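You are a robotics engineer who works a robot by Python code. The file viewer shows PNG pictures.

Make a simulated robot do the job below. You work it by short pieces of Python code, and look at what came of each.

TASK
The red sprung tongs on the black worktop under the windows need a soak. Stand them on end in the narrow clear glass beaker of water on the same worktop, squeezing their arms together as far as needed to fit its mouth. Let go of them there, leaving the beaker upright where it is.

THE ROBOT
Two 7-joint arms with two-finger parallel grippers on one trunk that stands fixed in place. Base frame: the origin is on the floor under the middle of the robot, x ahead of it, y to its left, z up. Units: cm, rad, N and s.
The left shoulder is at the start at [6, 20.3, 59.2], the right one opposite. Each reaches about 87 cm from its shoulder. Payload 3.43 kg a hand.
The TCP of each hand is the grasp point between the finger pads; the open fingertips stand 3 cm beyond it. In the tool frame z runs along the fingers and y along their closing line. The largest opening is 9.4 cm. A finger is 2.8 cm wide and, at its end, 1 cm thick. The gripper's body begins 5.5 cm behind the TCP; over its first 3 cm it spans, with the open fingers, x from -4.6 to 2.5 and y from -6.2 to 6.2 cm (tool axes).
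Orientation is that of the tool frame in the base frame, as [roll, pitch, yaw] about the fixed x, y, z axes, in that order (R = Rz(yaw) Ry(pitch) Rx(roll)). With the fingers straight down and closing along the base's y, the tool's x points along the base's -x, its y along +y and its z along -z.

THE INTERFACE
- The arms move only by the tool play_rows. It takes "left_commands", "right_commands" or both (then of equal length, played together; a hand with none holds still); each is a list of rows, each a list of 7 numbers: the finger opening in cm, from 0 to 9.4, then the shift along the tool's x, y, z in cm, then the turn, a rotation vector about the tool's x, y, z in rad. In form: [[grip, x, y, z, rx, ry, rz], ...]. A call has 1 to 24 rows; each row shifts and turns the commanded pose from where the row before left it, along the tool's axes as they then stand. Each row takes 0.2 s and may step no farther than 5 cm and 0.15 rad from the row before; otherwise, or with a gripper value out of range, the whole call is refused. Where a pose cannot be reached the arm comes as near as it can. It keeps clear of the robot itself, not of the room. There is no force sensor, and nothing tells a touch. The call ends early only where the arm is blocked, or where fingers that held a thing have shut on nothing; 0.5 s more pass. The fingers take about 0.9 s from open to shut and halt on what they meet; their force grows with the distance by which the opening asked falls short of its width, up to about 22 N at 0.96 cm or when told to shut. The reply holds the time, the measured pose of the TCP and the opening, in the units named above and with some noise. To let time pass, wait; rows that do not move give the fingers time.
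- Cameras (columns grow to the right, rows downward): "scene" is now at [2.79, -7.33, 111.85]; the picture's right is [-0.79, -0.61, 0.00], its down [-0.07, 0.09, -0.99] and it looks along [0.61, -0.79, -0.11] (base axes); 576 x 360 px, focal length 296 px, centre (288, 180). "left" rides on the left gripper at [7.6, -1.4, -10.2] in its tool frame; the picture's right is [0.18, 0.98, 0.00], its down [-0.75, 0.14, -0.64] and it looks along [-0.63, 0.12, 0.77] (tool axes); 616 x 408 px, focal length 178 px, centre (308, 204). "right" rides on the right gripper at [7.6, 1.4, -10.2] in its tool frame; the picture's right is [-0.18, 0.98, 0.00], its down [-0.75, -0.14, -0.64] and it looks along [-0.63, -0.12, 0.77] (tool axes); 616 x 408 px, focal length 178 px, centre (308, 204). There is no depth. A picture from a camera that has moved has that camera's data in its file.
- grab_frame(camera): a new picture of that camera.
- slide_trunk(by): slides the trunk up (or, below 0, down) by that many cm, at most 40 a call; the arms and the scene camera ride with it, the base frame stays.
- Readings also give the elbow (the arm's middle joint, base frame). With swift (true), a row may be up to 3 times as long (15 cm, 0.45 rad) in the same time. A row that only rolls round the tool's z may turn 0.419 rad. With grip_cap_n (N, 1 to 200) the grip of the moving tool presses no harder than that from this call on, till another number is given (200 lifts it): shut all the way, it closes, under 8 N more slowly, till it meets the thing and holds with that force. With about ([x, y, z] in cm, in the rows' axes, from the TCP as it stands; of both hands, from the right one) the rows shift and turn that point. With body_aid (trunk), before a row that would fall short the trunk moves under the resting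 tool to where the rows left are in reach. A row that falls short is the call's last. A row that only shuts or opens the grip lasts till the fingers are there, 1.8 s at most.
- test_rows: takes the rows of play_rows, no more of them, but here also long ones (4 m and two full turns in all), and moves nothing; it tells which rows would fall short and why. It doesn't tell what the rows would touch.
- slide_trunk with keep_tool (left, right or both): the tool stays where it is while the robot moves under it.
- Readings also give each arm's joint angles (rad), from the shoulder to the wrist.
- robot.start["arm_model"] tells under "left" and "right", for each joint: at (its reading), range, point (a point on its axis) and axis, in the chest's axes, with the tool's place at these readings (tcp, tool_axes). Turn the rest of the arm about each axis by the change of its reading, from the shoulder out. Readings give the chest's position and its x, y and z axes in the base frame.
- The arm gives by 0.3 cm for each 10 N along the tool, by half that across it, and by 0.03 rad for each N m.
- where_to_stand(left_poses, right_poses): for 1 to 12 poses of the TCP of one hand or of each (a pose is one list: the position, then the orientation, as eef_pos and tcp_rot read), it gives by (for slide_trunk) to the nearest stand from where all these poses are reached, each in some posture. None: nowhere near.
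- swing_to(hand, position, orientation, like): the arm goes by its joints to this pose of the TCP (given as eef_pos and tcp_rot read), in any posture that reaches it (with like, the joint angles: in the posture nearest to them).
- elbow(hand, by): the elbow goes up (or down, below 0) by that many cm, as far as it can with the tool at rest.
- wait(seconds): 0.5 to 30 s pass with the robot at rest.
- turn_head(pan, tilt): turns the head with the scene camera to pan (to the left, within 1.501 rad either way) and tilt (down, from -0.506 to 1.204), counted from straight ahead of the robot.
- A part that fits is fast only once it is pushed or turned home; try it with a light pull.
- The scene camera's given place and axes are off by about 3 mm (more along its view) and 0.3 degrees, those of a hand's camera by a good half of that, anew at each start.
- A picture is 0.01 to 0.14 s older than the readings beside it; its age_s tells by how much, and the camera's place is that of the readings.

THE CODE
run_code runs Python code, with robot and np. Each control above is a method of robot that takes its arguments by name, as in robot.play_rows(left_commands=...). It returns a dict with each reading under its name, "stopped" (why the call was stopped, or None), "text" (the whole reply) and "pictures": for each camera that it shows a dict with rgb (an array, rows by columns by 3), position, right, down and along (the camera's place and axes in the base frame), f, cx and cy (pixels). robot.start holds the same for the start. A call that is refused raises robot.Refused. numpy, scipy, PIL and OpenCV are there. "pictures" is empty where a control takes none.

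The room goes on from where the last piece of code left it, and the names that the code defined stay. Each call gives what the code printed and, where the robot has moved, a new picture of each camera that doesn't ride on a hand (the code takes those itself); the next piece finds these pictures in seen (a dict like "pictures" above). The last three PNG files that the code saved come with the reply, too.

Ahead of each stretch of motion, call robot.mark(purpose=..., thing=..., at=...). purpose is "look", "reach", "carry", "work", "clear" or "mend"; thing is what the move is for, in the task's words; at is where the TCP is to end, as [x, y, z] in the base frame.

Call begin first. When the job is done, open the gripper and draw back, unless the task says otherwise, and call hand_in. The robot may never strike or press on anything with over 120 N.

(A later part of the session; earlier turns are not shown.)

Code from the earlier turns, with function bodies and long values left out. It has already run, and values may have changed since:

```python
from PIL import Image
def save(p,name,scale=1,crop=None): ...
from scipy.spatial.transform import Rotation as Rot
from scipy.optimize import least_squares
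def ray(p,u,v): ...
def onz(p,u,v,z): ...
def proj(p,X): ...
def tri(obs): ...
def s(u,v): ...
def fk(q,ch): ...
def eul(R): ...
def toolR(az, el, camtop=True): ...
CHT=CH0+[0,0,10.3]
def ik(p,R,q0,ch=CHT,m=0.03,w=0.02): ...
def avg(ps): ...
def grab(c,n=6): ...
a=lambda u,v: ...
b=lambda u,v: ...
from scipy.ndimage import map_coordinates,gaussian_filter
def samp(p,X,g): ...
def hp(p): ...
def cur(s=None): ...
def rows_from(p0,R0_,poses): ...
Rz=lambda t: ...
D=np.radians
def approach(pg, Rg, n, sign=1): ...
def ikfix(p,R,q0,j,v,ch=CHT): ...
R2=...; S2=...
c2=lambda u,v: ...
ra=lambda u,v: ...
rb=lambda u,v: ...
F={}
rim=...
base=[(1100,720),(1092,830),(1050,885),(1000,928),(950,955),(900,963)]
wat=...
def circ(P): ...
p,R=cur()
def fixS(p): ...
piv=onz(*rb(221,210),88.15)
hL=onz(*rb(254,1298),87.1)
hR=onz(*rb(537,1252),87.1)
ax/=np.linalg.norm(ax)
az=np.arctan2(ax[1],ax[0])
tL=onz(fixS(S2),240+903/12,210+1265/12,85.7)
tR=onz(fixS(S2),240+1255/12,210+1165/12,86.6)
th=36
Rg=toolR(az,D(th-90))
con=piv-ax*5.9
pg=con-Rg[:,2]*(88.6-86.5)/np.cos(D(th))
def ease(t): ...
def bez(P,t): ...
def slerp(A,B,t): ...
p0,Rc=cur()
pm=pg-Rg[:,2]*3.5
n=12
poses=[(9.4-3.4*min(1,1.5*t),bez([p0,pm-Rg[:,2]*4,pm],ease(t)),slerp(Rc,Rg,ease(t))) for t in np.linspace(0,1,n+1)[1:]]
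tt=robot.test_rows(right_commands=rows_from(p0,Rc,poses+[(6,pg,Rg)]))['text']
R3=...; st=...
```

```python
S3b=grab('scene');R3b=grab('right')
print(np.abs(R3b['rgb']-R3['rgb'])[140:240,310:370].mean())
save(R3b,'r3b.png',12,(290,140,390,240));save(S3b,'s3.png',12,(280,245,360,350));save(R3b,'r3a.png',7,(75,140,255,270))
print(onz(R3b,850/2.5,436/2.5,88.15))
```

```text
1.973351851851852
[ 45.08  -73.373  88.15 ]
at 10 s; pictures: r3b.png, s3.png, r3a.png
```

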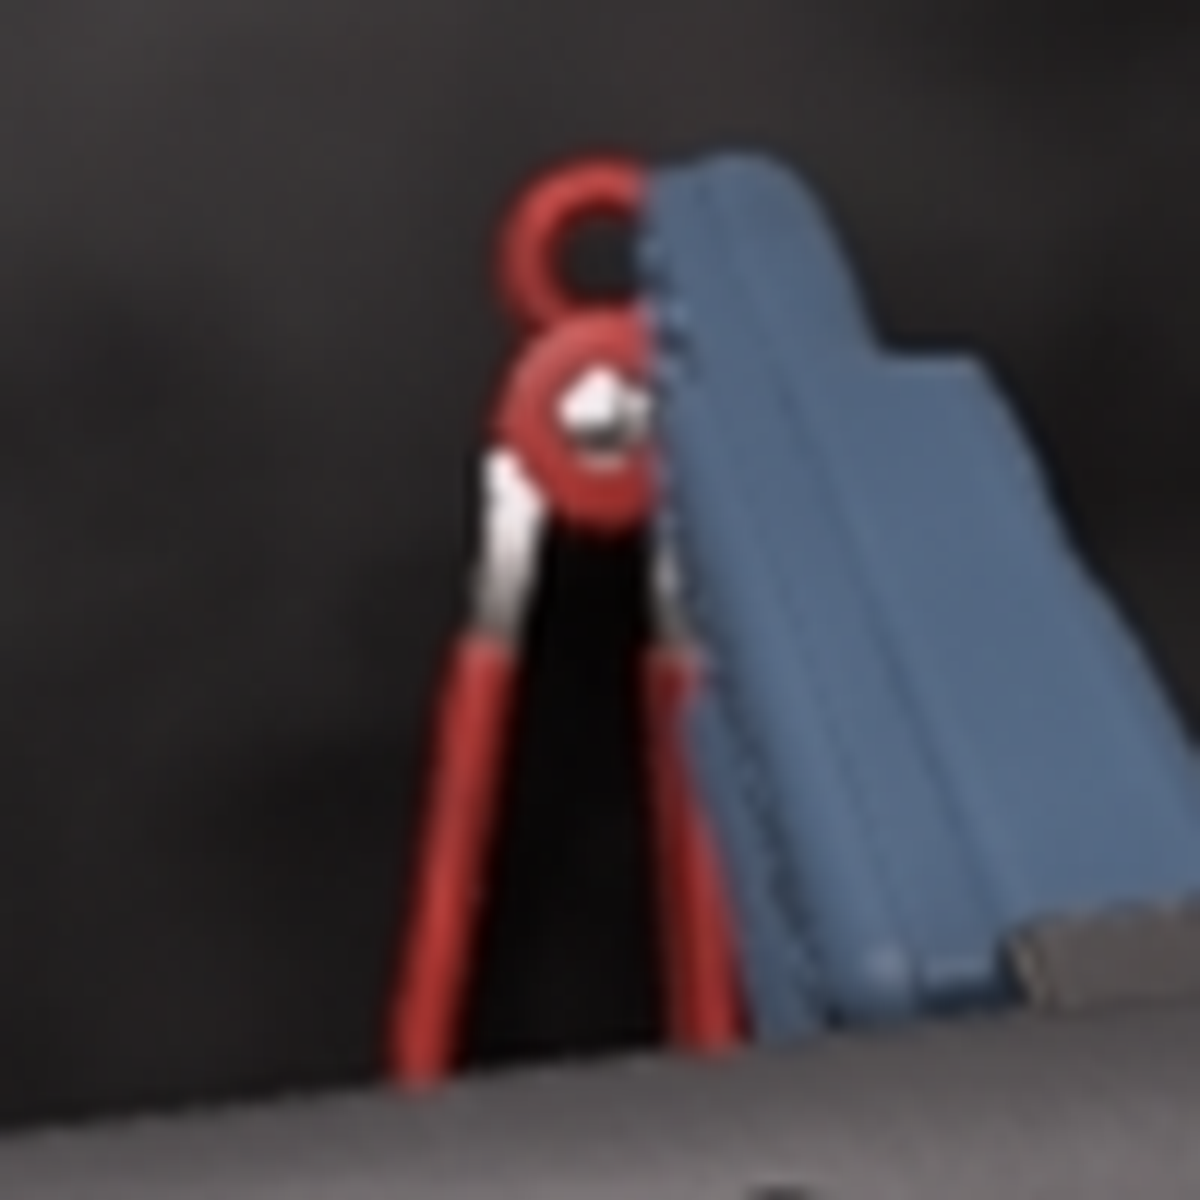

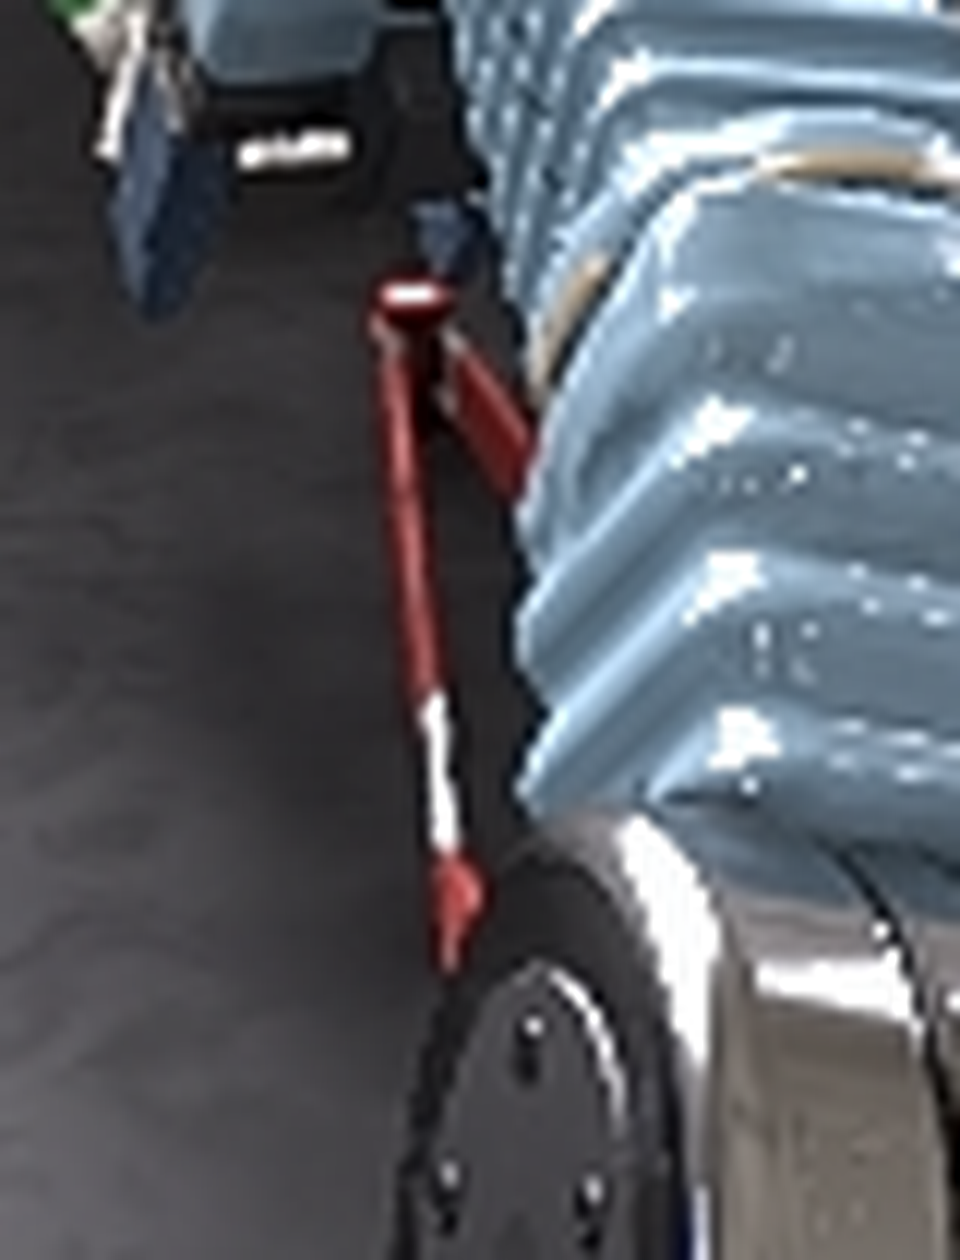

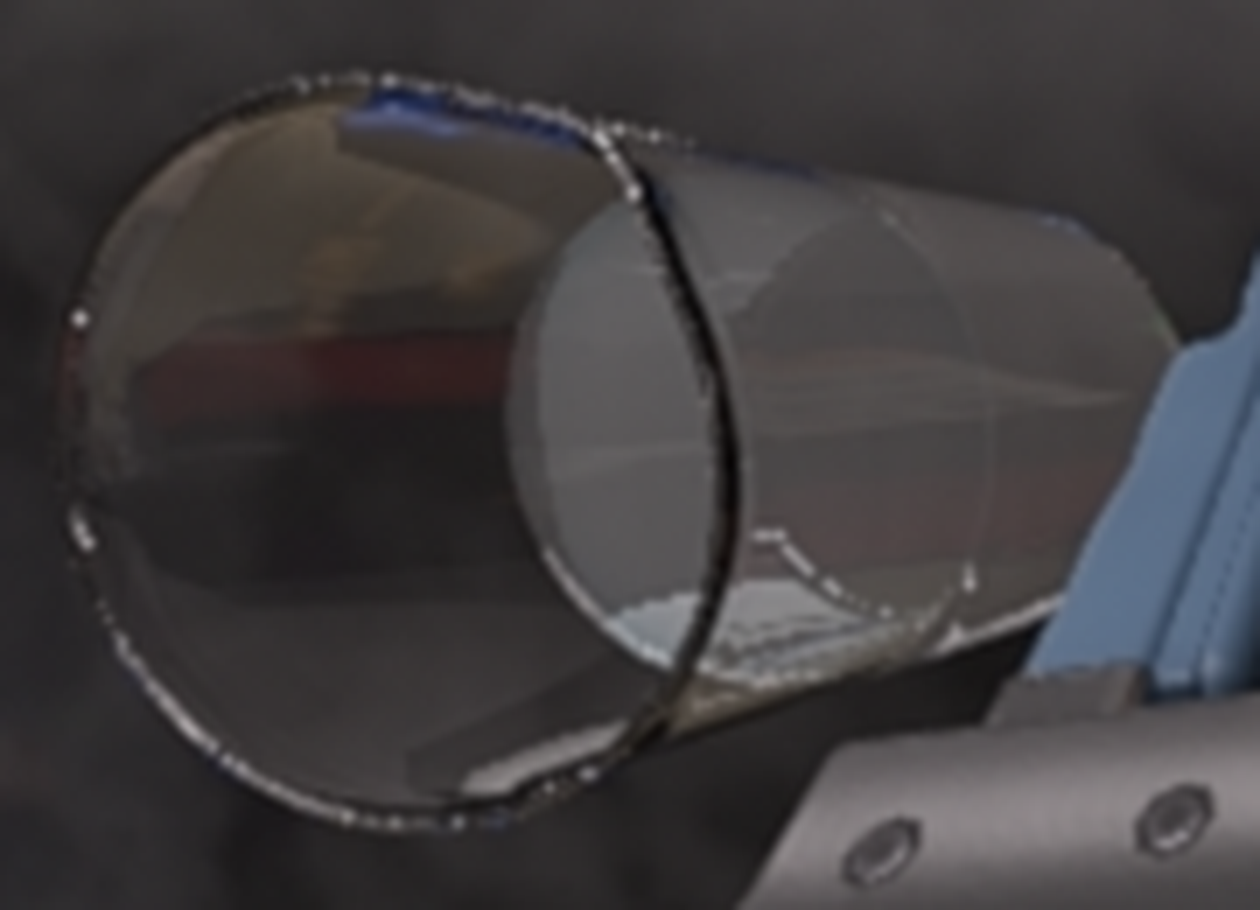

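```python
r3=lambda u,v:(R3b,290+u/12,140+v/12)
s3=lambda u,v:(fixS(S3b),280+u/12,245+v/12)
print(tri([r3(603,415),s3(412,295)]))
piv=onz(*r3(603,415),88.15)
A=[onz(*r3(*p),87.45) for p in [(485,645),(418,1080),(675,660),(707,1040)]]
dl=A[0]-A[1];dr=A[2]-A[3]
print(piv,A,np.degrees(np.arctan2(dl[1],dl[0])),np.degrees(np.arctan2(dr[1],dr[0])))
gL=onz(*s3(433,695),87.4);hL2=onz(*s3(448,855),87.1)
gL0=onz(fixS(S2),*c2(786,928)[1:],87.4);hL0=onz(fixS(S2),*c2(835,1052)[1:],87.1)
piv0=np.array([53.19,-76.11,88.15])
for x,pv in [(gL,piv),(hL2,piv),(gL0,piv0),(hL0,piv0)]:
    v=pv-x;print(x,np.degrees(np.arctan2(v[1],v[0])),np.linalg.norm(v[:2]))
rim3=[(80,318),(78,530),(122,650),(185,730),(260,785),(350,818),(455,823),(590,773),(660,720),(710,620),(732,500),(725,410),(385,80),(300,85),(200,128),(120,220)]
for z in [94,94.2,94.4,94.6,94.8]:
    print(z,circ([onz(R3b,75+u/7,140+v/7,z) for u,v in rim3]),circ([onz(*ra(*p),z) for p in rim]))
def hp2(p,s1,s2):
    g=np.log(p['rgb'].mean(2)+5);return gaussian_filter(g,s1)-gaussian_filter(g,s2)
g0,g1=hp2(R2,.8,4),hp2(R3b,1.1,5.5)
for z in np.arange(84.2,86.1,.2):
    X=np.array([onz(R3b,u,v,z) for u in range(410,560,2) for v in range(80,200,2)]+[onz(R3b,u,v,z) for u in range(100,410,2) for v in range(105,135,2)])
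    print(round(z,1),np.corrcoef(samp(R2,X,g0),samp(R3b,X,g1))[0,1].round(3))
```

```text
(array([ 45.098, -73.363,  88.006]), [array([-0.605, -0.089]), array([0.183, 0.001])])
[ 45.053 -73.377  88.15 ] [array([ 44.457, -71.573,  87.45 ]), array([ 42.396, -68.764,  87.45 ]), array([ 43.339, -72.512,  87.45 ]), array([ 41.055, -70.601,  87.45 ])] -53.731376282098786 -39.92263184901951
[ 36.002 -59.946  87.4  ] -56.0246684730529 16.19576615206014
[ 33.294 -56.194  87.1  ] -55.61563732693289 20.820856011856225
[ 41.942 -64.459  87.4  ] -46.00919971241143 16.19458163388351
[ 38.701 -61.426  87.1  ] -45.38333011493933 20.62945621079813
94 (array([ 53.315, -61.868,   3.54 ]), np.float64(0.06633875172274761)) (array([ 53.464, -62.029,   3.564]), np.float64(0.07513633413756882))
94.2 (array([ 53.149, -62.059,   3.471]), np.float64(0.06504433704578139)) (array([ 53.274, -62.072,   3.524]), np.float64(0.07429210567179467))
94.4 (array([ 52.983, -62.25 ,   3.402]), np.float64(0.06374992237404165)) (array([ 53.085, -62.114,   3.484]), np.float64(0.07344787720564927))
94.6 (array([ 52.817, -62.44 ,   3.333]), np.float64(0.062455507694685775)) (array([ 52.896, -62.157,   3.443]), np.float64(0.07260364874491287))
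94.8 (array([ 52.651, -62.631,   3.264]), np.float64(0.061161093034617586)) (array([ 52.707, -62.2  ,   3.403]), np.float64(0.07175942026827942))
84.2 0.158
84.4 0.162
84.6 0.16
84.8 0.152
85.0 0.14
85.2 0.124
85.4 0.104
85.6 0.083
85.8 0.062
86.0 0.043
at 10 s; pictures: none, as the robot has not moved
```

```python
ZT=84.95;BK=np.array([53.2,-62.07,ZT])
piv=np.array([45.08,-73.37,86.4]);az=D(-46.8);ax=np.array([np.cos(az),np.sin(az),0])
p0,Rc=cur()
for th in [24,27,30]:
  for daz in [0,3]:
    Rg=toolR(az+D(daz),D(th-90));con=piv-ax*6.2
    zt=ZT+0.35+3*np.cos(D(th))+1.4*np.sin(D(th))
    pg=con-Rg[:,2]*(zt-86.4)/np.cos(D(th))
    print(th,daz,pg)
    for v in [-1.0,-.6,-.3,0]:
        q,e=ikfix(pg,Rg,np.array(st['right_joint angles']),2,v);print('   ',q,round(e,3),fk(q,CHT)[2][3])
    n=14
    poses=[(6.5,bez([p0,p0+[0,0,2]-ax*3,pg-Rg[:,2]*7,pg],ease(t)),slerp(Rc,Rg,ease(min(1,t*1.4)))) for t in np.linspace(0,1,n+1)[1:]]
    print(robot.test_rows(right_commands=rows_from(p0,Rc,poses))['text'])
```

```text
24 0 [ 40.162 -68.133  88.61 ]
    [ 0.169  0.346 -1.     0.855  0.229  1.365  2.912] 0.0 [ 18.858 -36.07   97.431]
    [ 0.372  0.281 -0.6    0.855  0.004  1.354  3.01 ] 0.0 [ 16.899 -37.313  97.528]
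    [ 0.555  0.257 -0.3    0.855 -0.13   1.357  3.069] 0.0 [ 15.814 -38.178  97.385]
    [ 0.748  0.25  -0.     0.855 -0.252  1.367  3.123] 0.0 [ 14.907 -39.028  97.127]
every row is in reach
24 3 [ 40.126 -68.169  88.61 ]
    [ 0.185  0.347 -1.     0.848  0.261  1.375  2.848] 0.0 [ 18.827 -36.264  97.335]
    [ 0.387  0.283 -0.6    0.848  0.036  1.361  2.945] 0.0 [ 16.861 -37.473  97.444]
    [ 0.568  0.259 -0.3    0.848 -0.1    1.363  3.005] 0.0 [ 15.767 -38.323  97.308]
    [ 0.76   0.252  0.     0.848 -0.223  1.371  3.058] 0.0 [ 14.85  -39.16   97.054]
every row is in reach
27 0 [ 40.065 -68.03   88.609]
    [ 0.09   0.284 -1.     0.958  0.157  1.258  2.935] 0.0 [ 17.277 -35.207  98.564]
    [ 0.326  0.223 -0.6    0.958 -0.041  1.253  3.031] 0.0 [ 15.398 -36.501  98.533]
    [ 0.533  0.202 -0.3    0.958 -0.153  1.258  3.085] 0.0 [ 14.406 -37.327  98.36 ]
    [ 0.75   0.195  0.     0.958 -0.254  1.267  3.133] 0.0 [ 13.581 -38.109  98.112]
every row is in reach
27 3 [ 40.024 -68.071  88.609]
    [ 0.108  0.286 -1.     0.951  0.195  1.268  2.866] 0.0 [ 17.259 -35.39   98.476]
    [ 0.342  0.225 -0.6    0.951 -0.004  1.26   2.962] 0.0 [ 15.364 -36.653  98.458]
    [ 0.548  0.203 -0.3    0.951 -0.118  1.263  3.016] 0.0 [ 14.359 -37.465  98.291]
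    [ 0.764  0.197  0.     0.951 -0.219  1.271  3.065] 0.0 [ 13.522 -38.236  98.048]
every row is in reach
30 0 [ 39.967 -67.925  88.598]
    [ 0.017  0.224 -1.     1.051  0.084  1.158  2.965] 0.0 [ 15.592 -34.614  99.452]
    [ 0.286  0.17  -0.6    1.051 -0.085  1.158  3.054] 0.0 [ 13.924 -35.855  99.314]
    [ 0.515  0.152 -0.3    1.051 -0.176  1.164  3.102] 0.0 [ 13.083 -36.582  99.133]
    [ 0.752  0.147  0.     1.051 -0.256  1.172  3.142] 0.0 [ 12.387 -37.249  98.914]
every row is in reach
30 3 [ 39.92  -67.972  88.598]
    [ 0.036  0.226 -1.     1.044  0.127  1.168  2.891] 0.0 [ 15.586 -34.781  99.373]
    [ 0.303  0.172 -0.6    1.044 -0.043  1.164  2.98 ] 0.0 [ 13.895 -35.994  99.248]
    [ 0.531  0.154 -0.3    1.044 -0.134  1.168  3.028] 0.0 [ 13.038 -36.711  99.073]
    [ 0.768  0.148  0.     1.044 -0.215  1.175  3.069] 0.0 [ 12.327 -37.37   98.857]
every row is in reach
at 10 s; pictures: scene
```

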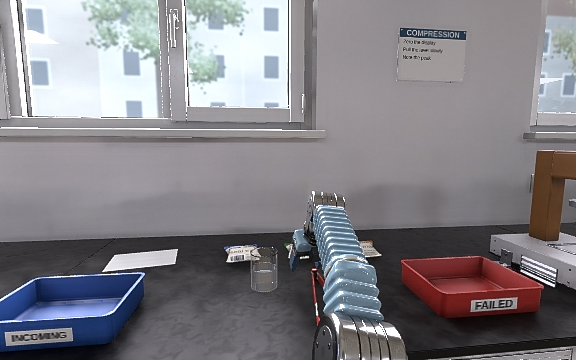

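```python
th=23
Rg=toolR(az+D(1.5),D(th-90));con=piv-ax*6.4
zt=ZT+0.35+3*np.cos(D(th))+1.4*np.sin(D(th))
pg=con-Rg[:,2]*(zt-86.4)/np.cos(D(th))
pm=pg-Rg[:,2]*1.6
n=12
poses=[(6.0,bez([p0,p0+[0,0,1]-ax*2-Rg[:,1]*(-1.5),pm-Rg[:,2]*4,pm],ease(t)),slerp(Rc,Rg,ease(min(1,t*1.2)))) for t in np.linspace(0,1,n+1)[1:]]
lat=np.array([ax[1],-ax[0],0])
for g,p,R in poses:
    c=p+R@[-1.4,3,3];print(round((c-piv)@ax,1),round((c-piv)@lat,1),round(c[2],1))
tt=robot.test_rows(right_commands=rows_from(p0,Rc,poses+[(6,pg,Rg)]))['text'];print(tt)
if 'every row is in reach' in tt:
    robot.mark(purpose='reach',thing='red sprung tongs',at=list(map(float,pg)))
    st=robot.play_rows(right_commands=rows_from(p0,Rc,poses));print(st['text'],pm,eul(Rg))
    S4=grab('scene');R4=grab('right')
    save(R4,'r4.png',2.5);save(S4,'s4.png',6,(230,170,400,360))
```

```text
-0.8 0.4 88.5
-1.3 0.6 88.6
-2.1 1.0 88.8
-3.2 1.4 89.1
-4.5 1.9 89.3
-5.8 2.3 89.3
-7.0 2.6 89.1
-7.8 2.8 88.7
-8.2 3.0 88.2
-8.2 3.0 87.5
-8.1 3.0 87.0
-8.0 3.0 86.8
every row is in reach
clock: 13.0
left_eef_pos: [42.45, 20.23, 95.96]
left_tcp_rot: [3.139, -0.002, -3.141]
left_width: 9.41
left_joint angles: [-0.372, 0.183, 0.058, 1.143, -0.353, 1.944, 0.321]
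left_elbow: [15.05, 27.96, 101.74]
right_eef_pos: [39.55, -67.82, 89.68]
right_tcp_rot: [3.14, -0.403, -0.791]
right_width: 6.0
right_joint angles: [0.501, 0.269, -0.4, 0.785, -0.072, 1.433, 3.014]
right_elbow: [16.4, -38.1, 97.47]
right joints allow a turn about the tool's z of: [0.0, -6.109]
trunk travel left (down, up): [-25.0, 0.0]
chest position: [-0.02, -0.03, 69.43]
chest axes: [[1.0, 0.0, -0.0019], [0.0, 1.0, 0.0011], [0.0019, -0.0011, 1.0]]
head pan, tilt: [-0.913, 0.113] [ 39.6   -67.594  90.081] [ 3.142 -0.401 -0.791]
at 13 s; pictures: scene, r4.png, s4.png
```

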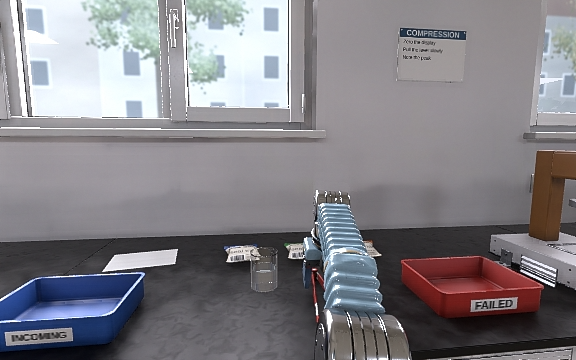

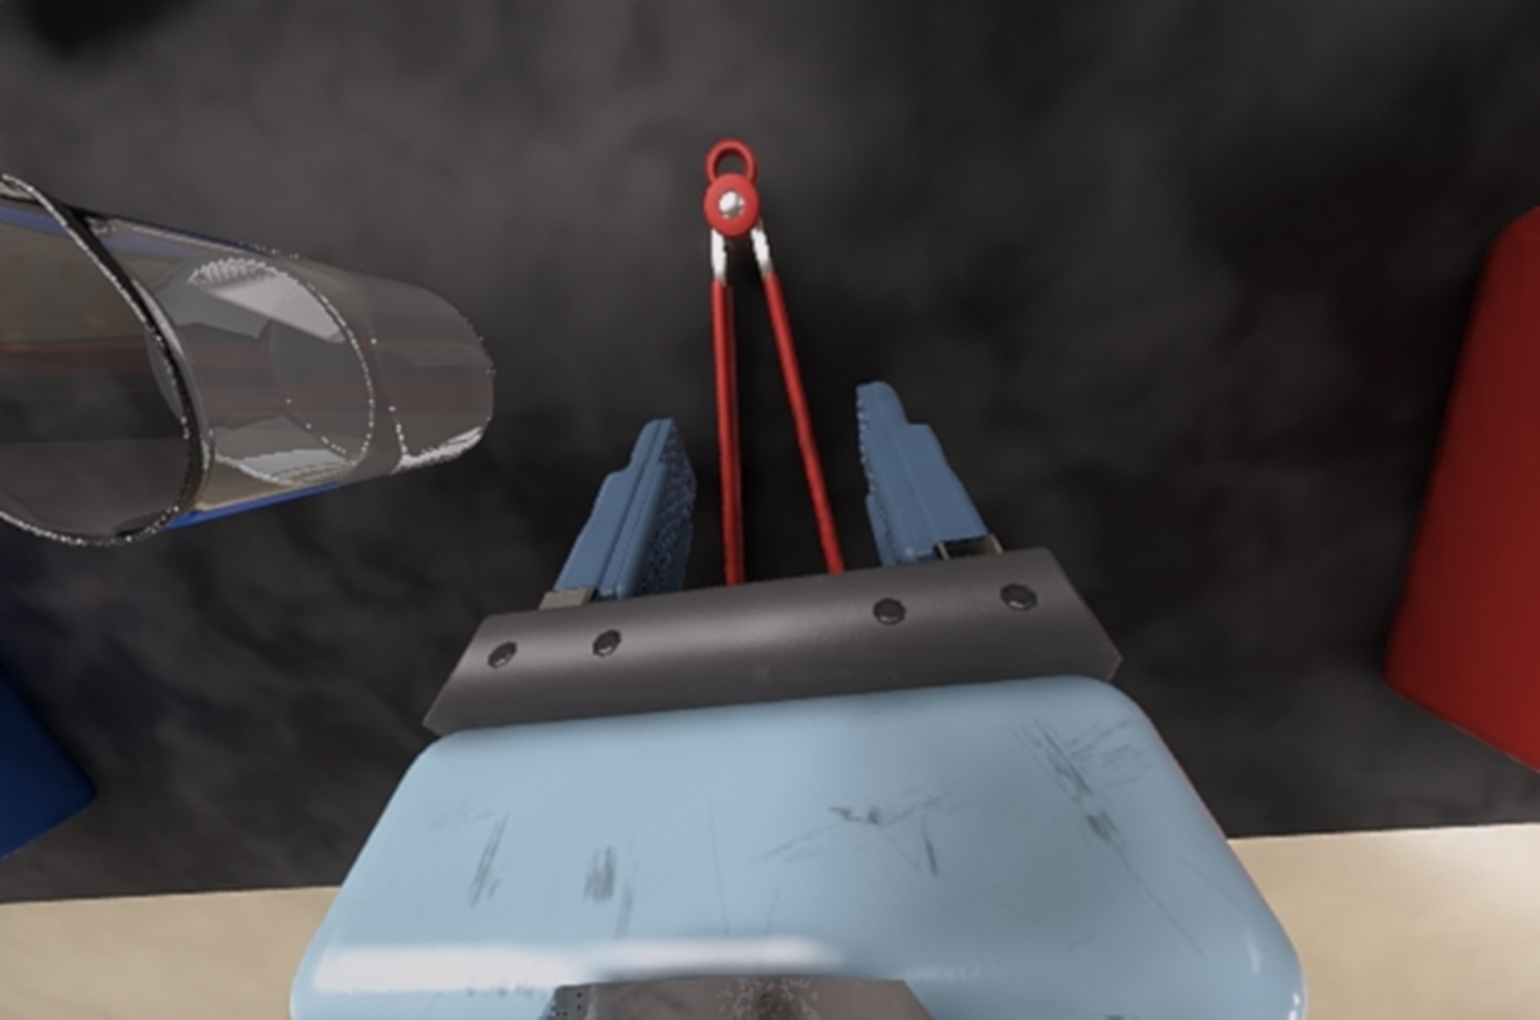

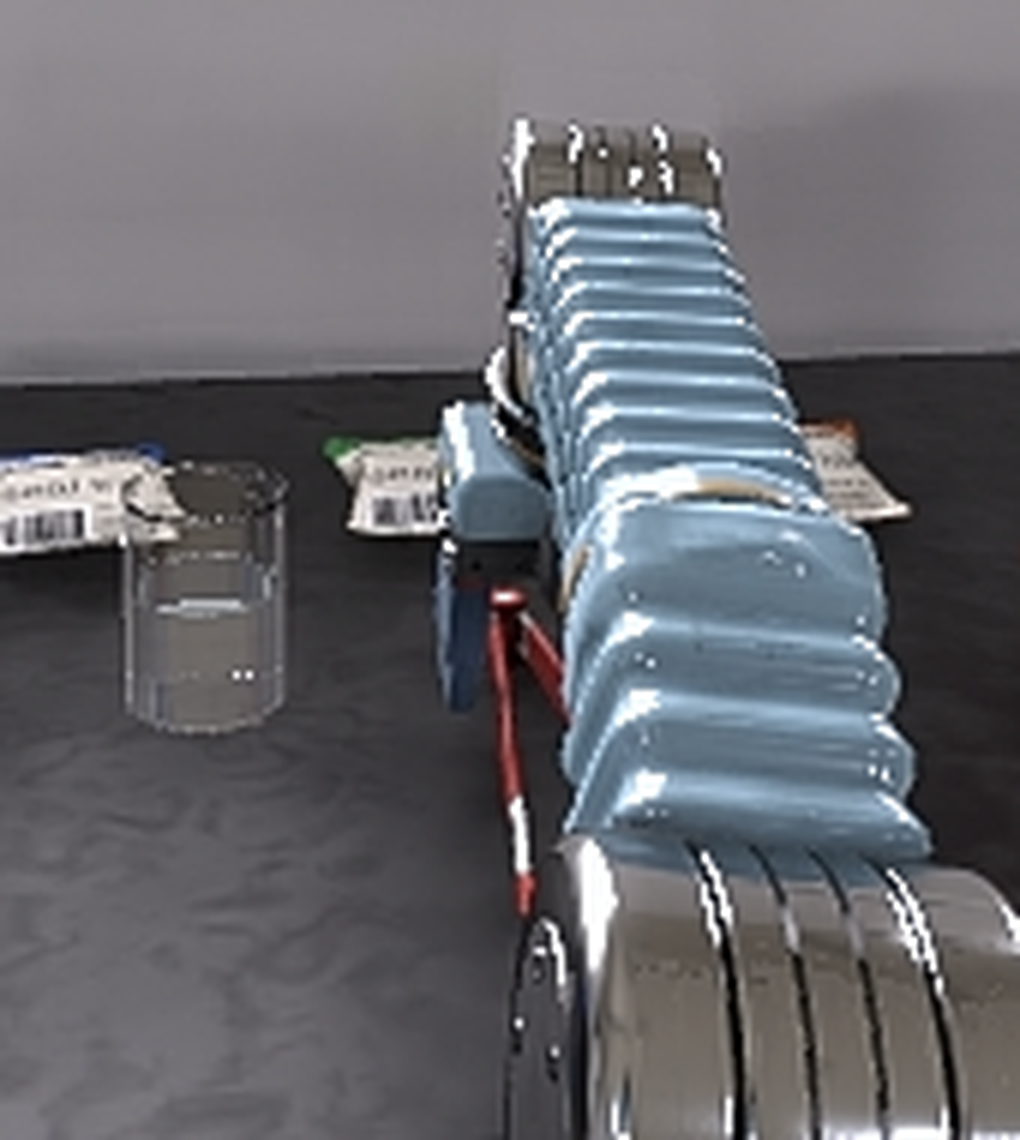

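```python
print(tri([r3(603,415),(R4,732/2.5,204/2.5),s3(412,295)]))
print('ring',tri([r3(603,258),(R4,731/2.5,164/2.5)]), tri([r3(603,415),(R4,732/2.5,204/2.5)]),tri([r3(485,645),(R4,719/2.5,282/2.5)]))
for z in [84.6,84.8,85,85.2]:
    print(z,[round(np.linalg.norm((onz(R4,u/2.5,v/2.5,z)-BK)[:2]),2) for u,v in [(493,372),(484,338),(490,415),(478,442)]])
print(R4['position'],cur()[0]+cur()[1]@[7.6,1.4,-10.2])
```

```text
(array([ 45.035, -73.343,  87.992]), [array([-0.271,  0.581]), array([-1.264, -1.253]), array([0.336, 0.13 ])])
ring (array([ 45.972, -74.444,  86.47 ]), [array([-0.027,  0.017]), array([0.001, 0.017])]) (array([ 45.067, -73.432,  87.488]), [array([-0.175,  0.111]), array([ 0.157, -0.163])]) (array([ 44.447, -71.55 ,  86.776]), [array([-0.193,  0.129]), array([ 0.176, -0.18 ])])
84.6 [np.float64(3.06), np.float64(3.2), np.float64(3.09), np.float64(3.34)]
84.8 [np.float64(3.19), np.float64(3.32), np.float64(3.2), np.float64(3.4)]
85 [np.float64(3.33), np.float64(3.45), np.float64(3.31), np.float64(3.47)]
85.2 [np.float64(3.47), np.float64(3.57), np.float64(3.43), np.float64(3.54)]
[ 40.67 -70.85 102.24] [ 40.668 -70.919 102.045]
at 13 s; pictures: none, as the robot has not moved
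```

```python
robot.mark(purpose='reach',thing='red sprung tongs',at=[39.95,-68.15,88.55])
rows=[[6,0,-0.04,0.45,0,0,0],[5.5,0,-0.04,0.55,0,0,0],[4.8,0,0,0.35,0,0,0],[4.0,0,0,0,0,0,0],[0,0,0,0,0,0,0]]
st=robot.play_rows(right_commands=rows);print(st['text'])
S5=grab('scene');R5=grab('right')
save(R5,'r5.png',5,(200,40,420,260));save(S5,'s5.png',6,(230,170,400,360))
```

```text
clock: 15.2
left_eef_pos: [42.45, 20.23, 95.97]
left_tcp_rot: [3.139, -0.002, -3.141]
left_width: 9.41
left_joint angles: [-0.372, 0.183, 0.058, 1.143, -0.353, 1.943, 0.321]
left_elbow: [15.05, 27.96, 101.74]
right_eef_pos: [39.99, -68.16, 88.59]
right_tcp_rot: [3.14, -0.397, -0.791]
right_width: 1.3
right_joint angles: [0.506, 0.279, -0.401, 0.812, -0.066, 1.403, 3.014]
right_elbow: [16.38, -38.18, 97.09]
right joints allow a turn about the tool's z of: [0.0, -6.109]
trunk travel left (down, up): [-25.0, 0.0]
chest position: [-0.03, -0.02, 69.43]
chest axes: [[1.0, 0.0, -0.0018], [0.0, 1.0, 0.0011], [0.0018, -0.0011, 1.0]]
head pan, tilt: [-0.913, 0.113]
at 15 s; pictures: scene, r5.png, s5.png
```

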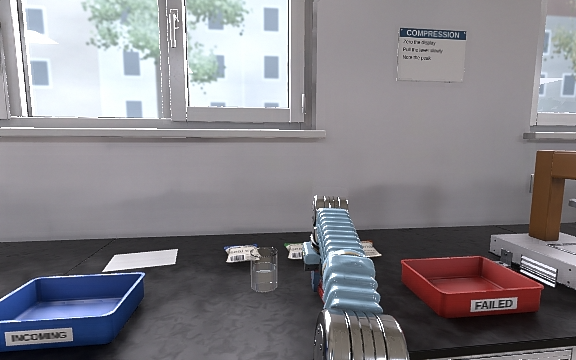

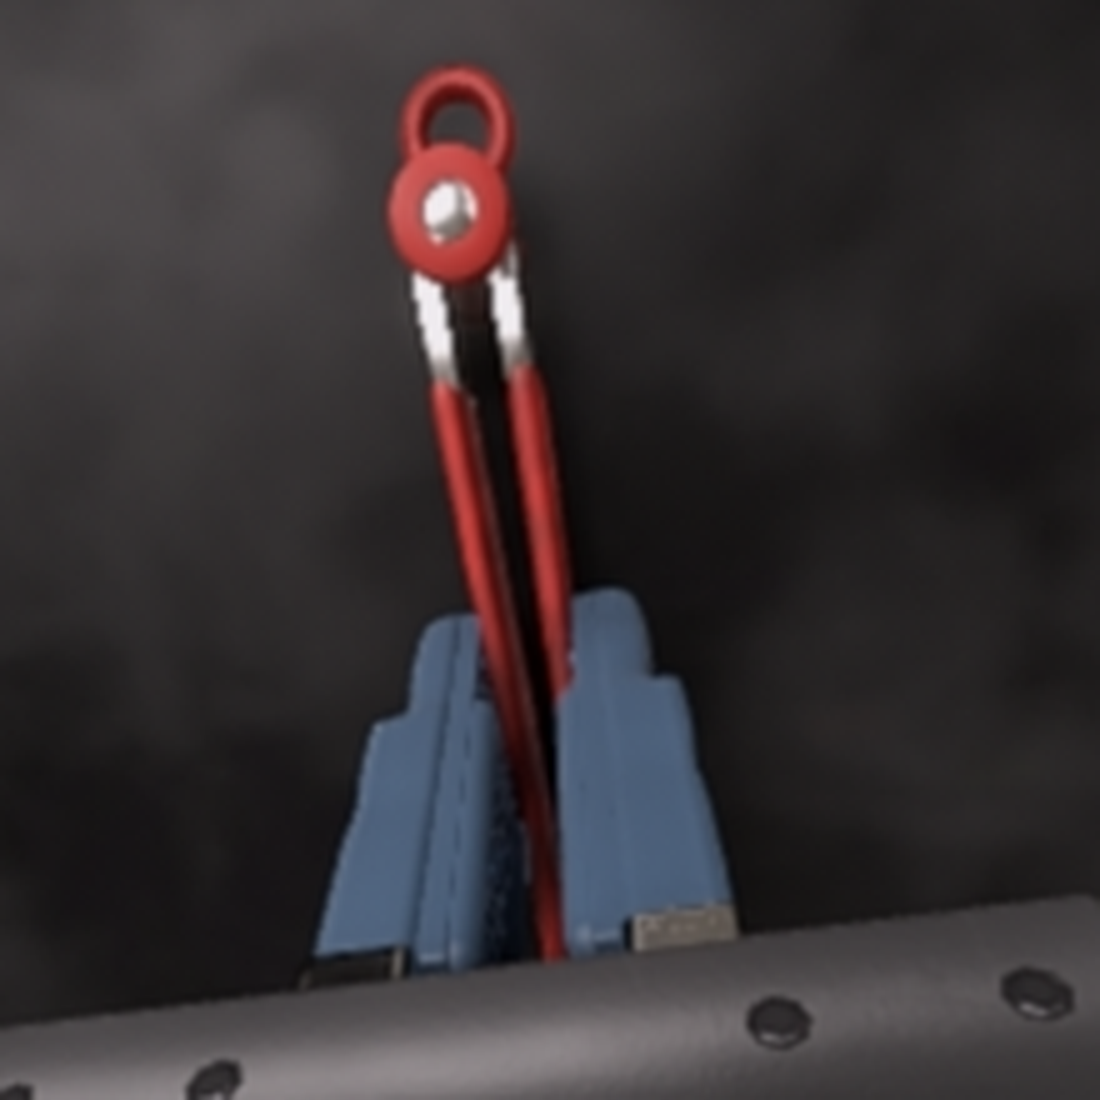

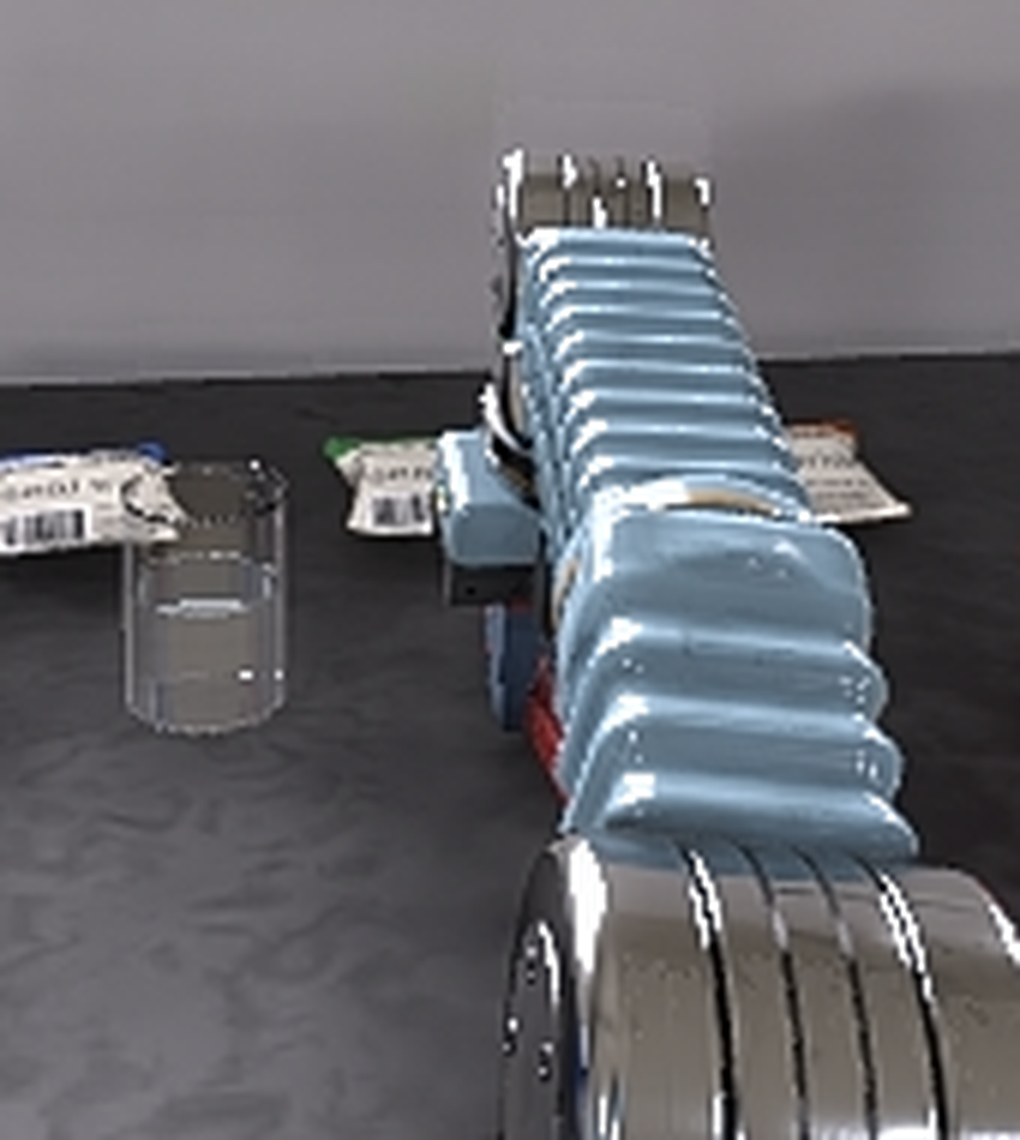

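```python
p0,Rc=cur();PG,RG=p0.copy(),Rc.copy()
r5=lambda u,v:(R5,200+u/5,40+v/5)
pv=onz(*r5(449,211),87.9);print(pv, onz(*r5(458,122),86.45));pv[2]=86.45
azg=st['right_tcp_rot'][2];axg=np.array([np.cos(azg),np.sin(azg),0])
PIV_T=Rc.T@(pv-p0);TIP_T=Rc.T@(pv-axg*25.35+[0,0,.1]-p0);TIP_T[1]=0
print(PIV_T,TIP_T)
thg=-st['right_tcp_rot'][1]
baz=D(0);phi=D(3)
tip0=p0+Rc@TIP_T;tip1=BK.copy();tip1[2]=97.0
def carry(s):
    k=np.clip((s-0.04)/0.96,0,1);k=k**1.25
    R=toolR(azg+(baz-azg)*s,thg-np.pi/2+k*(np.pi/2-phi))
    R1_=toolR(baz,thg-phi);p1=tip1-R1_@TIP_T
    p=bez([PG,PG+[-2,2.5,11],p1+[-9,1,0],p1],s)
    return (0,p,R)
N=28
cp=[carry(ease(t)) for t in np.linspace(0,1,N+1)[1:]]
q=np.array(st['right_joint angles'])
for g,p,R in cp:
    q,e=ik(p,R,q,m=0);T=p+R@TIP_T;print(p,T,round(np.linalg.norm((T-BK)[:2]),1),q,round(e,2))
tt=robot.test_rows(right_commands=rows_from(p0,Rc,cp[1::2]+[(0,cp[-1][1]-[0,0,11.6],cp[-1][2])]))['text'];print(tt)
if 'every row is in reach' in tt:
    robot.mark(purpose='carry',thing='red sprung tongs',at=list(map(float,cp[-1][1])))
    st=robot.play_rows(right_commands=rows_from(p0,Rc,cp[:14]));print(st['text'],cp[13][1],eul(cp[13][2]))
    S6=grab('scene');R6=grab('right');st6=st
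    save(R6,'r6.png',5,(200,40,420,260));save(S6,'s6.png',5,(200,130,420,360))
```

```text
[ 45.176 -73.422  87.9  ] [ 46.091 -74.616  86.45 ]
[5.986 0.004 4.83 ] [-17.354   0.     -5.064]
[ 39.968 -68.132  88.713] [ 27.301 -55.397  86.673] 26.7 [ 0.493  0.285 -0.432  0.811 -0.046  1.401  3.002] 0.0
[ 39.907 -68.049  89.074] [ 27.131 -55.424  87.034] 26.9 [ 0.496  0.287 -0.43   0.796 -0.042  1.415  2.992] 0.0
[ 39.82  -67.914  89.658] [ 26.871 -55.466  87.618] 27.1 [ 0.502  0.29  -0.426  0.769 -0.035  1.438  2.977] 0.0
[ 39.723 -67.727  90.456] [ 26.559 -55.533  88.26 ] 27.4 [ 0.504  0.287 -0.422  0.748 -0.029  1.454  2.958] 0.0
[ 39.634 -67.488  91.454] [ 26.238 -55.636  88.832] 27.7 [ 0.499  0.271 -0.416  0.747 -0.027  1.45   2.938] 0.0
[ 39.574 -67.2    92.64 ] [ 25.941 -55.773  89.421] 28.0 [ 0.492  0.248 -0.408  0.753 -0.025  1.436  2.916] 0.0
[ 39.561 -66.864  93.997] [ 25.71  -55.949  90.024] 28.2 [ 0.483  0.221 -0.398  0.762 -0.022  1.414  2.892] 0.0
[ 39.614 -66.487  95.502] [ 25.589 -56.171  90.636] 28.2 [ 0.474  0.191 -0.387  0.773 -0.014  1.387  2.865] 0.0
[ 39.748 -66.073  97.131] [ 25.625 -56.444  91.247] 28.1 [ 0.466  0.161 -0.374  0.784 -0.001  1.353  2.835] 0.0
[ 39.975 -65.631  98.853] [ 25.857 -56.772  91.851] 27.9 [ 0.459  0.131 -0.36   0.795  0.021  1.315  2.802] 0.0
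[ 40.303 -65.171 100.634] [ 26.325 -57.155  92.439] 27.3 [ 0.455  0.104 -0.347  0.805  0.052  1.271  2.765] 0.0
[ 40.737 -64.705 102.434] [ 27.055 -57.588  93.004] 26.5 [ 0.454  0.08  -0.335  0.814  0.095  1.223  2.723] 0.0
[ 41.278 -64.245 104.217] [ 28.066 -58.06   93.541] 25.5 [ 0.455  0.06  -0.325  0.824  0.153  1.171  2.674] 0.0
[ 41.921 -63.802 105.942] [ 29.363 -58.559  94.043] 24.1 [ 0.458  0.044 -0.317  0.834  0.225  1.116  2.617] 0.0
[ 42.659 -63.39  107.573] [ 30.935 -59.068  94.509] 22.5 [ 0.464  0.033 -0.313  0.846  0.313  1.059  2.552] 0.0
[ 43.479 -63.019 109.076] [ 32.759 -59.569  94.935] 20.6 [ 0.472  0.028 -0.31   0.858  0.417  1.003  2.475] 0.0
[ 44.366 -62.697 110.424] [ 34.795 -60.044  95.32 ] 18.5 [ 0.482  0.028 -0.308  0.871  0.537  0.951  2.387] 0.0
[ 45.302 -62.43  111.597] [ 36.991 -60.479  95.662] 16.3 [ 0.496  0.034 -0.305  0.883  0.671  0.905  2.288] 0.0
[ 46.266 -62.223 112.582] [ 39.284 -60.861  95.963] 14.0 [ 0.512  0.046 -0.299  0.894  0.815  0.869  2.181] 0.0
[ 47.234 -62.075 113.377] [ 41.608 -61.185  96.22 ] 11.6 [ 0.532  0.063 -0.29   0.902  0.964  0.844  2.07 ] 0.0
[ 48.181 -61.981 113.988] [ 43.888 -61.448  96.436] 9.3 [ 0.554  0.084 -0.276  0.907  1.109  0.83   1.961] 0.0
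[ 49.083 -61.937 114.431] [ 46.055 -61.653  96.611] 7.2 [ 0.575  0.108 -0.259  0.908  1.244  0.825  1.859] 0.0
[ 49.912 -61.932 114.727] [ 48.039 -61.807  96.747] 5.2 [ 0.596  0.134 -0.242  0.906  1.363  0.829  1.769] 0.0
[ 50.644 -61.954 114.905] [ 49.777 -61.916  96.849] 3.4 [ 0.613  0.159 -0.224  0.9    1.462  0.837  1.695] 0.0
[ 51.251 -61.991 114.997] [ 51.211 -61.99   96.92 ] 2.0 [ 0.627  0.182 -0.209  0.893  1.54   0.846  1.637] 0.0
[ 51.712 -62.03  115.034] [ 52.289 -62.036  96.966] 0.9 [ 0.637  0.201 -0.197  0.885  1.597  0.855  1.595] 0.0
[ 52.002 -62.059 115.043] [ 52.966 -62.062  96.992] 0.2 [ 0.643  0.213 -0.19   0.88   1.631  0.861  1.57 ] 0.0
[ 52.103 -62.07  115.044] [ 53.2  -62.07  97.  ] 0.0 [ 0.645  0.218 -0.187  0.878  1.642  0.863  1.562] 0.0
every row is in reach
clock: 18.7
left_eef_pos: [42.46, 20.23, 95.97]
left_tcp_rot: [3.139, -0.002, -3.141]
left_width: 9.41
left_joint angles: [-0.372, 0.185, 0.058, 1.143, -0.353, 1.944, 0.321]
left_elbow: [15.05, 27.96, 101.74]
right_eef_pos: [42.04, -63.82, 106.1]
right_tcp_rot: [-3.135, -1.006, -0.396]
right_width: 1.3
right_joint angles: [0.48, 0.044, -0.295, 0.822, 0.23, 1.126, 2.616]
right_elbow: [10.03, -34.93, 100.09]
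right joints allow a turn about the tool's z of: [0.349, -5.585]
trunk travel left (down, up): [-25.0, 0.0]
chest position: [-0.03, -0.02, 69.42]
chest axes: [[1.0, 0.0, -0.0017], [0.0, 1.0, 0.001], [0.0017, -0.001, 1.0]]
head pan, tilt: [-0.913, 0.113] [ 41.921 -63.802 105.942] [ 3.142 -1.002 -0.395]
at 19 s; pictures: scene, r6.png, s6.png
```

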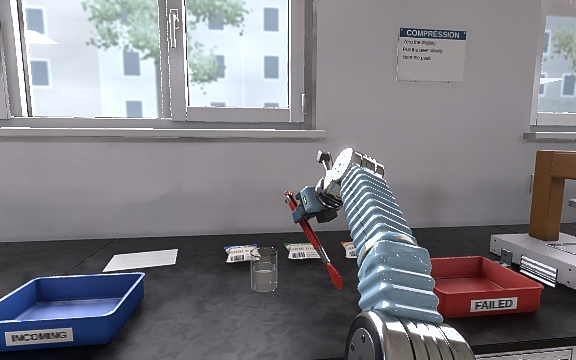

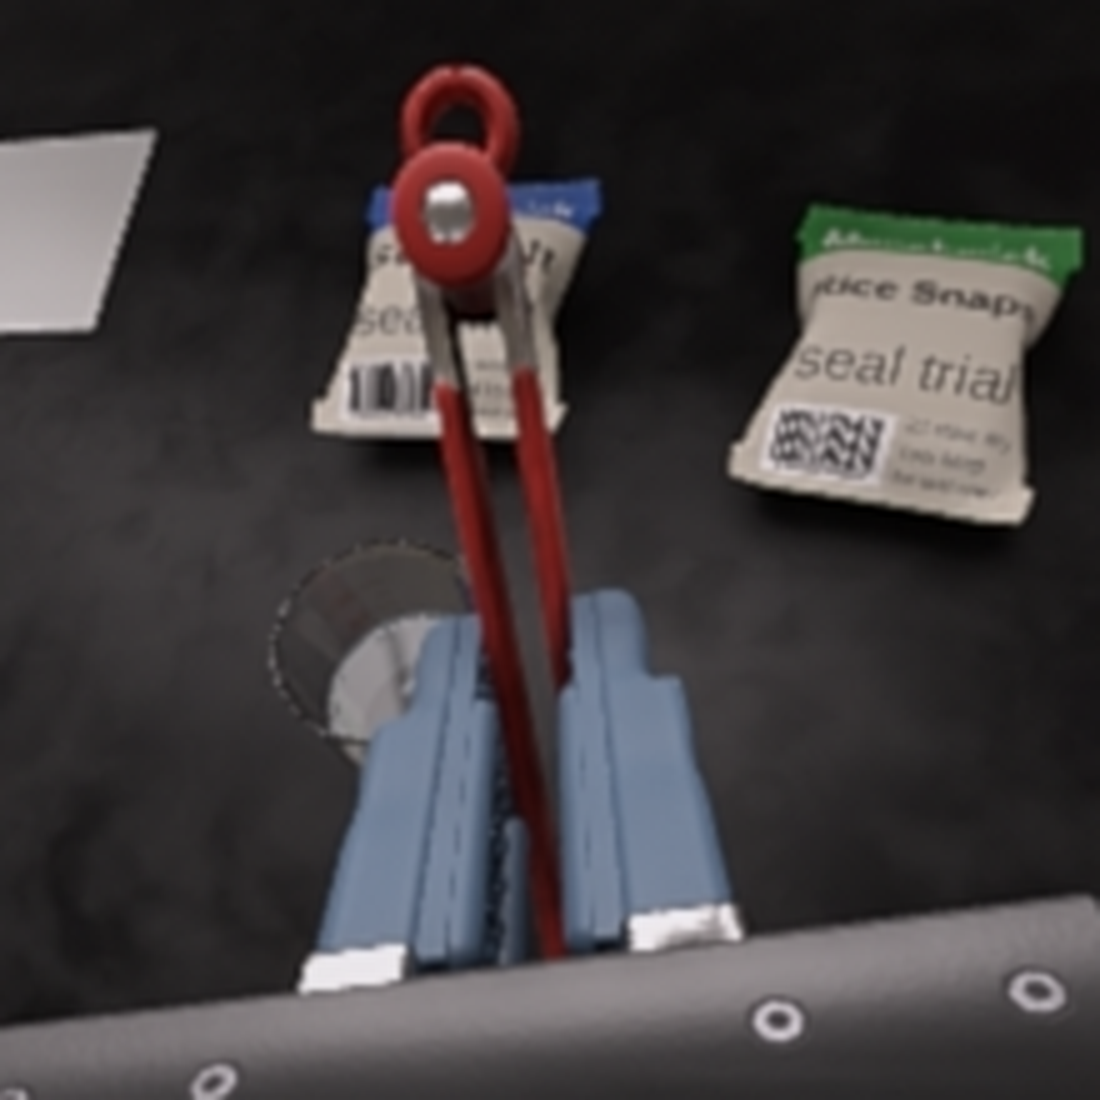

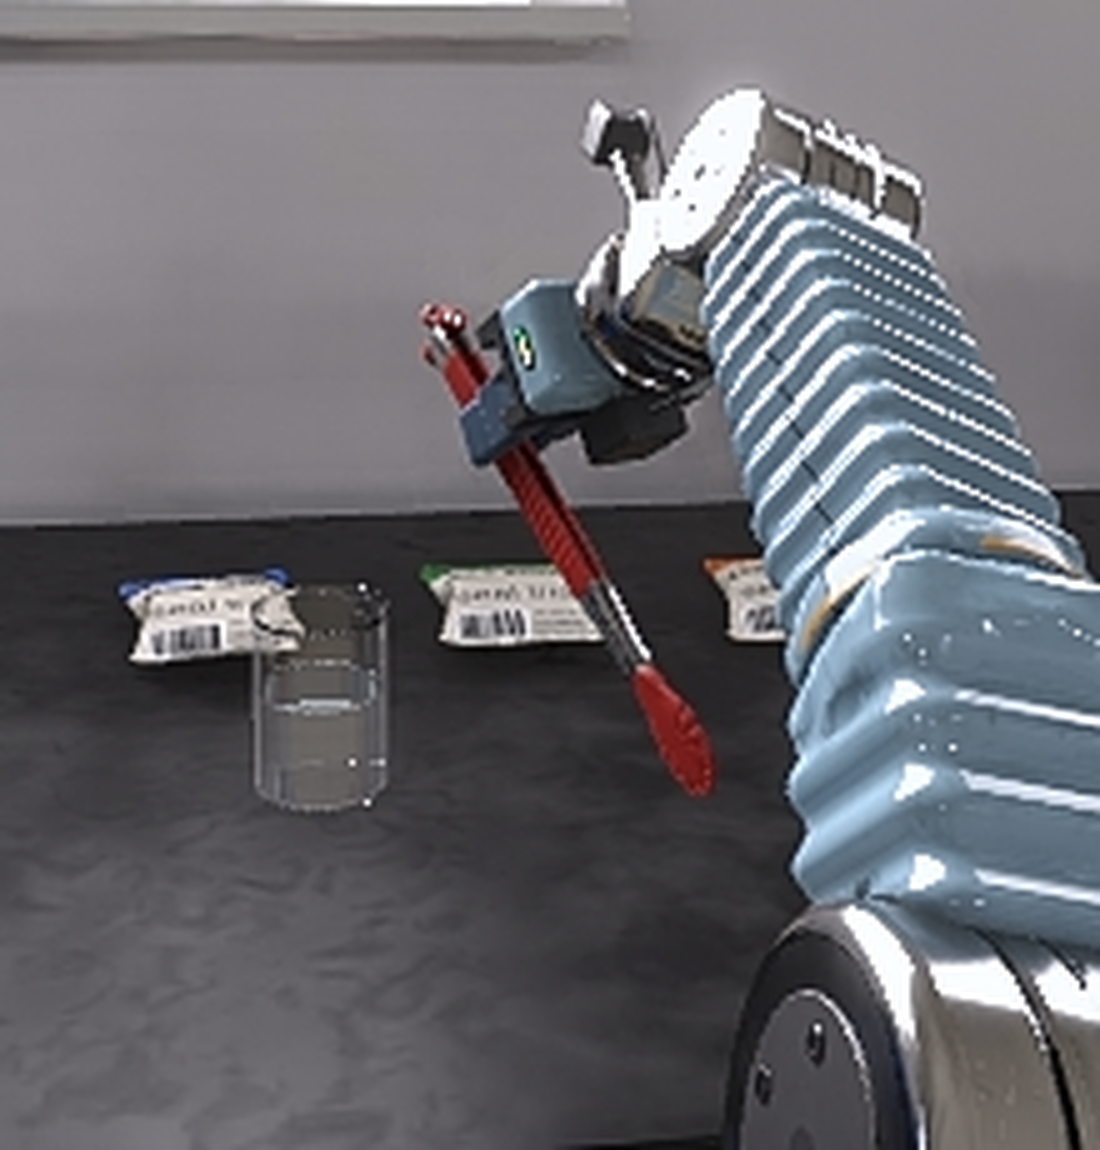

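```python
from PIL import ImageDraw
def overlay(P,s,name,scale,crop):
    p,R=cur(s)
    im=Image.fromarray(P['rgb'].astype(np.uint8)).crop(crop);im=im.resize((im.width*scale,im.height*scale),Image.LANCZOS);dr=ImageDraw.Draw(im)
    def pl(X,c):
        uv=(proj(P,np.array(X))-crop[:2])*scale;dr.line([tuple(x) for x in uv],fill=c,width=1)
    t=np.linspace(0,2*np.pi,40)
    for z,r in [(94.25,3.5),(ZT,3.35)]: pl(np.stack([BK[0]+r*np.cos(t),BK[1]+r*np.sin(t),z+0*t],1),'lime')
    if P['f']>200:
        A=p+R@PIV_T;B=p+R@TIP_T;pl([A,B],'yellow')
        e=(A-B)/np.linalg.norm(A-B);w=np.cross(e,R[:,1])
        pl([B+e*2.3*(1+np.cos(a))+w*1.55*np.sin(a) for a in t],'yellow')
        for y in [-1,1]:
            yy=y*(s['right_width']/2+1);pl([p+R@x for x in [[-1.4,yy,-3],[-1.4,yy,3],[1.4,yy,3],[1.4,yy,-3]]],'cyan')
    im.save(name)
overlay(fixS(S6),st6,'s6.png',10,(240,180,360,300));overlay(R6,st6,'r6.png',8,(230,120,330,220))
```

```text
at 19 s; pictures: s6.png, r6.png
```

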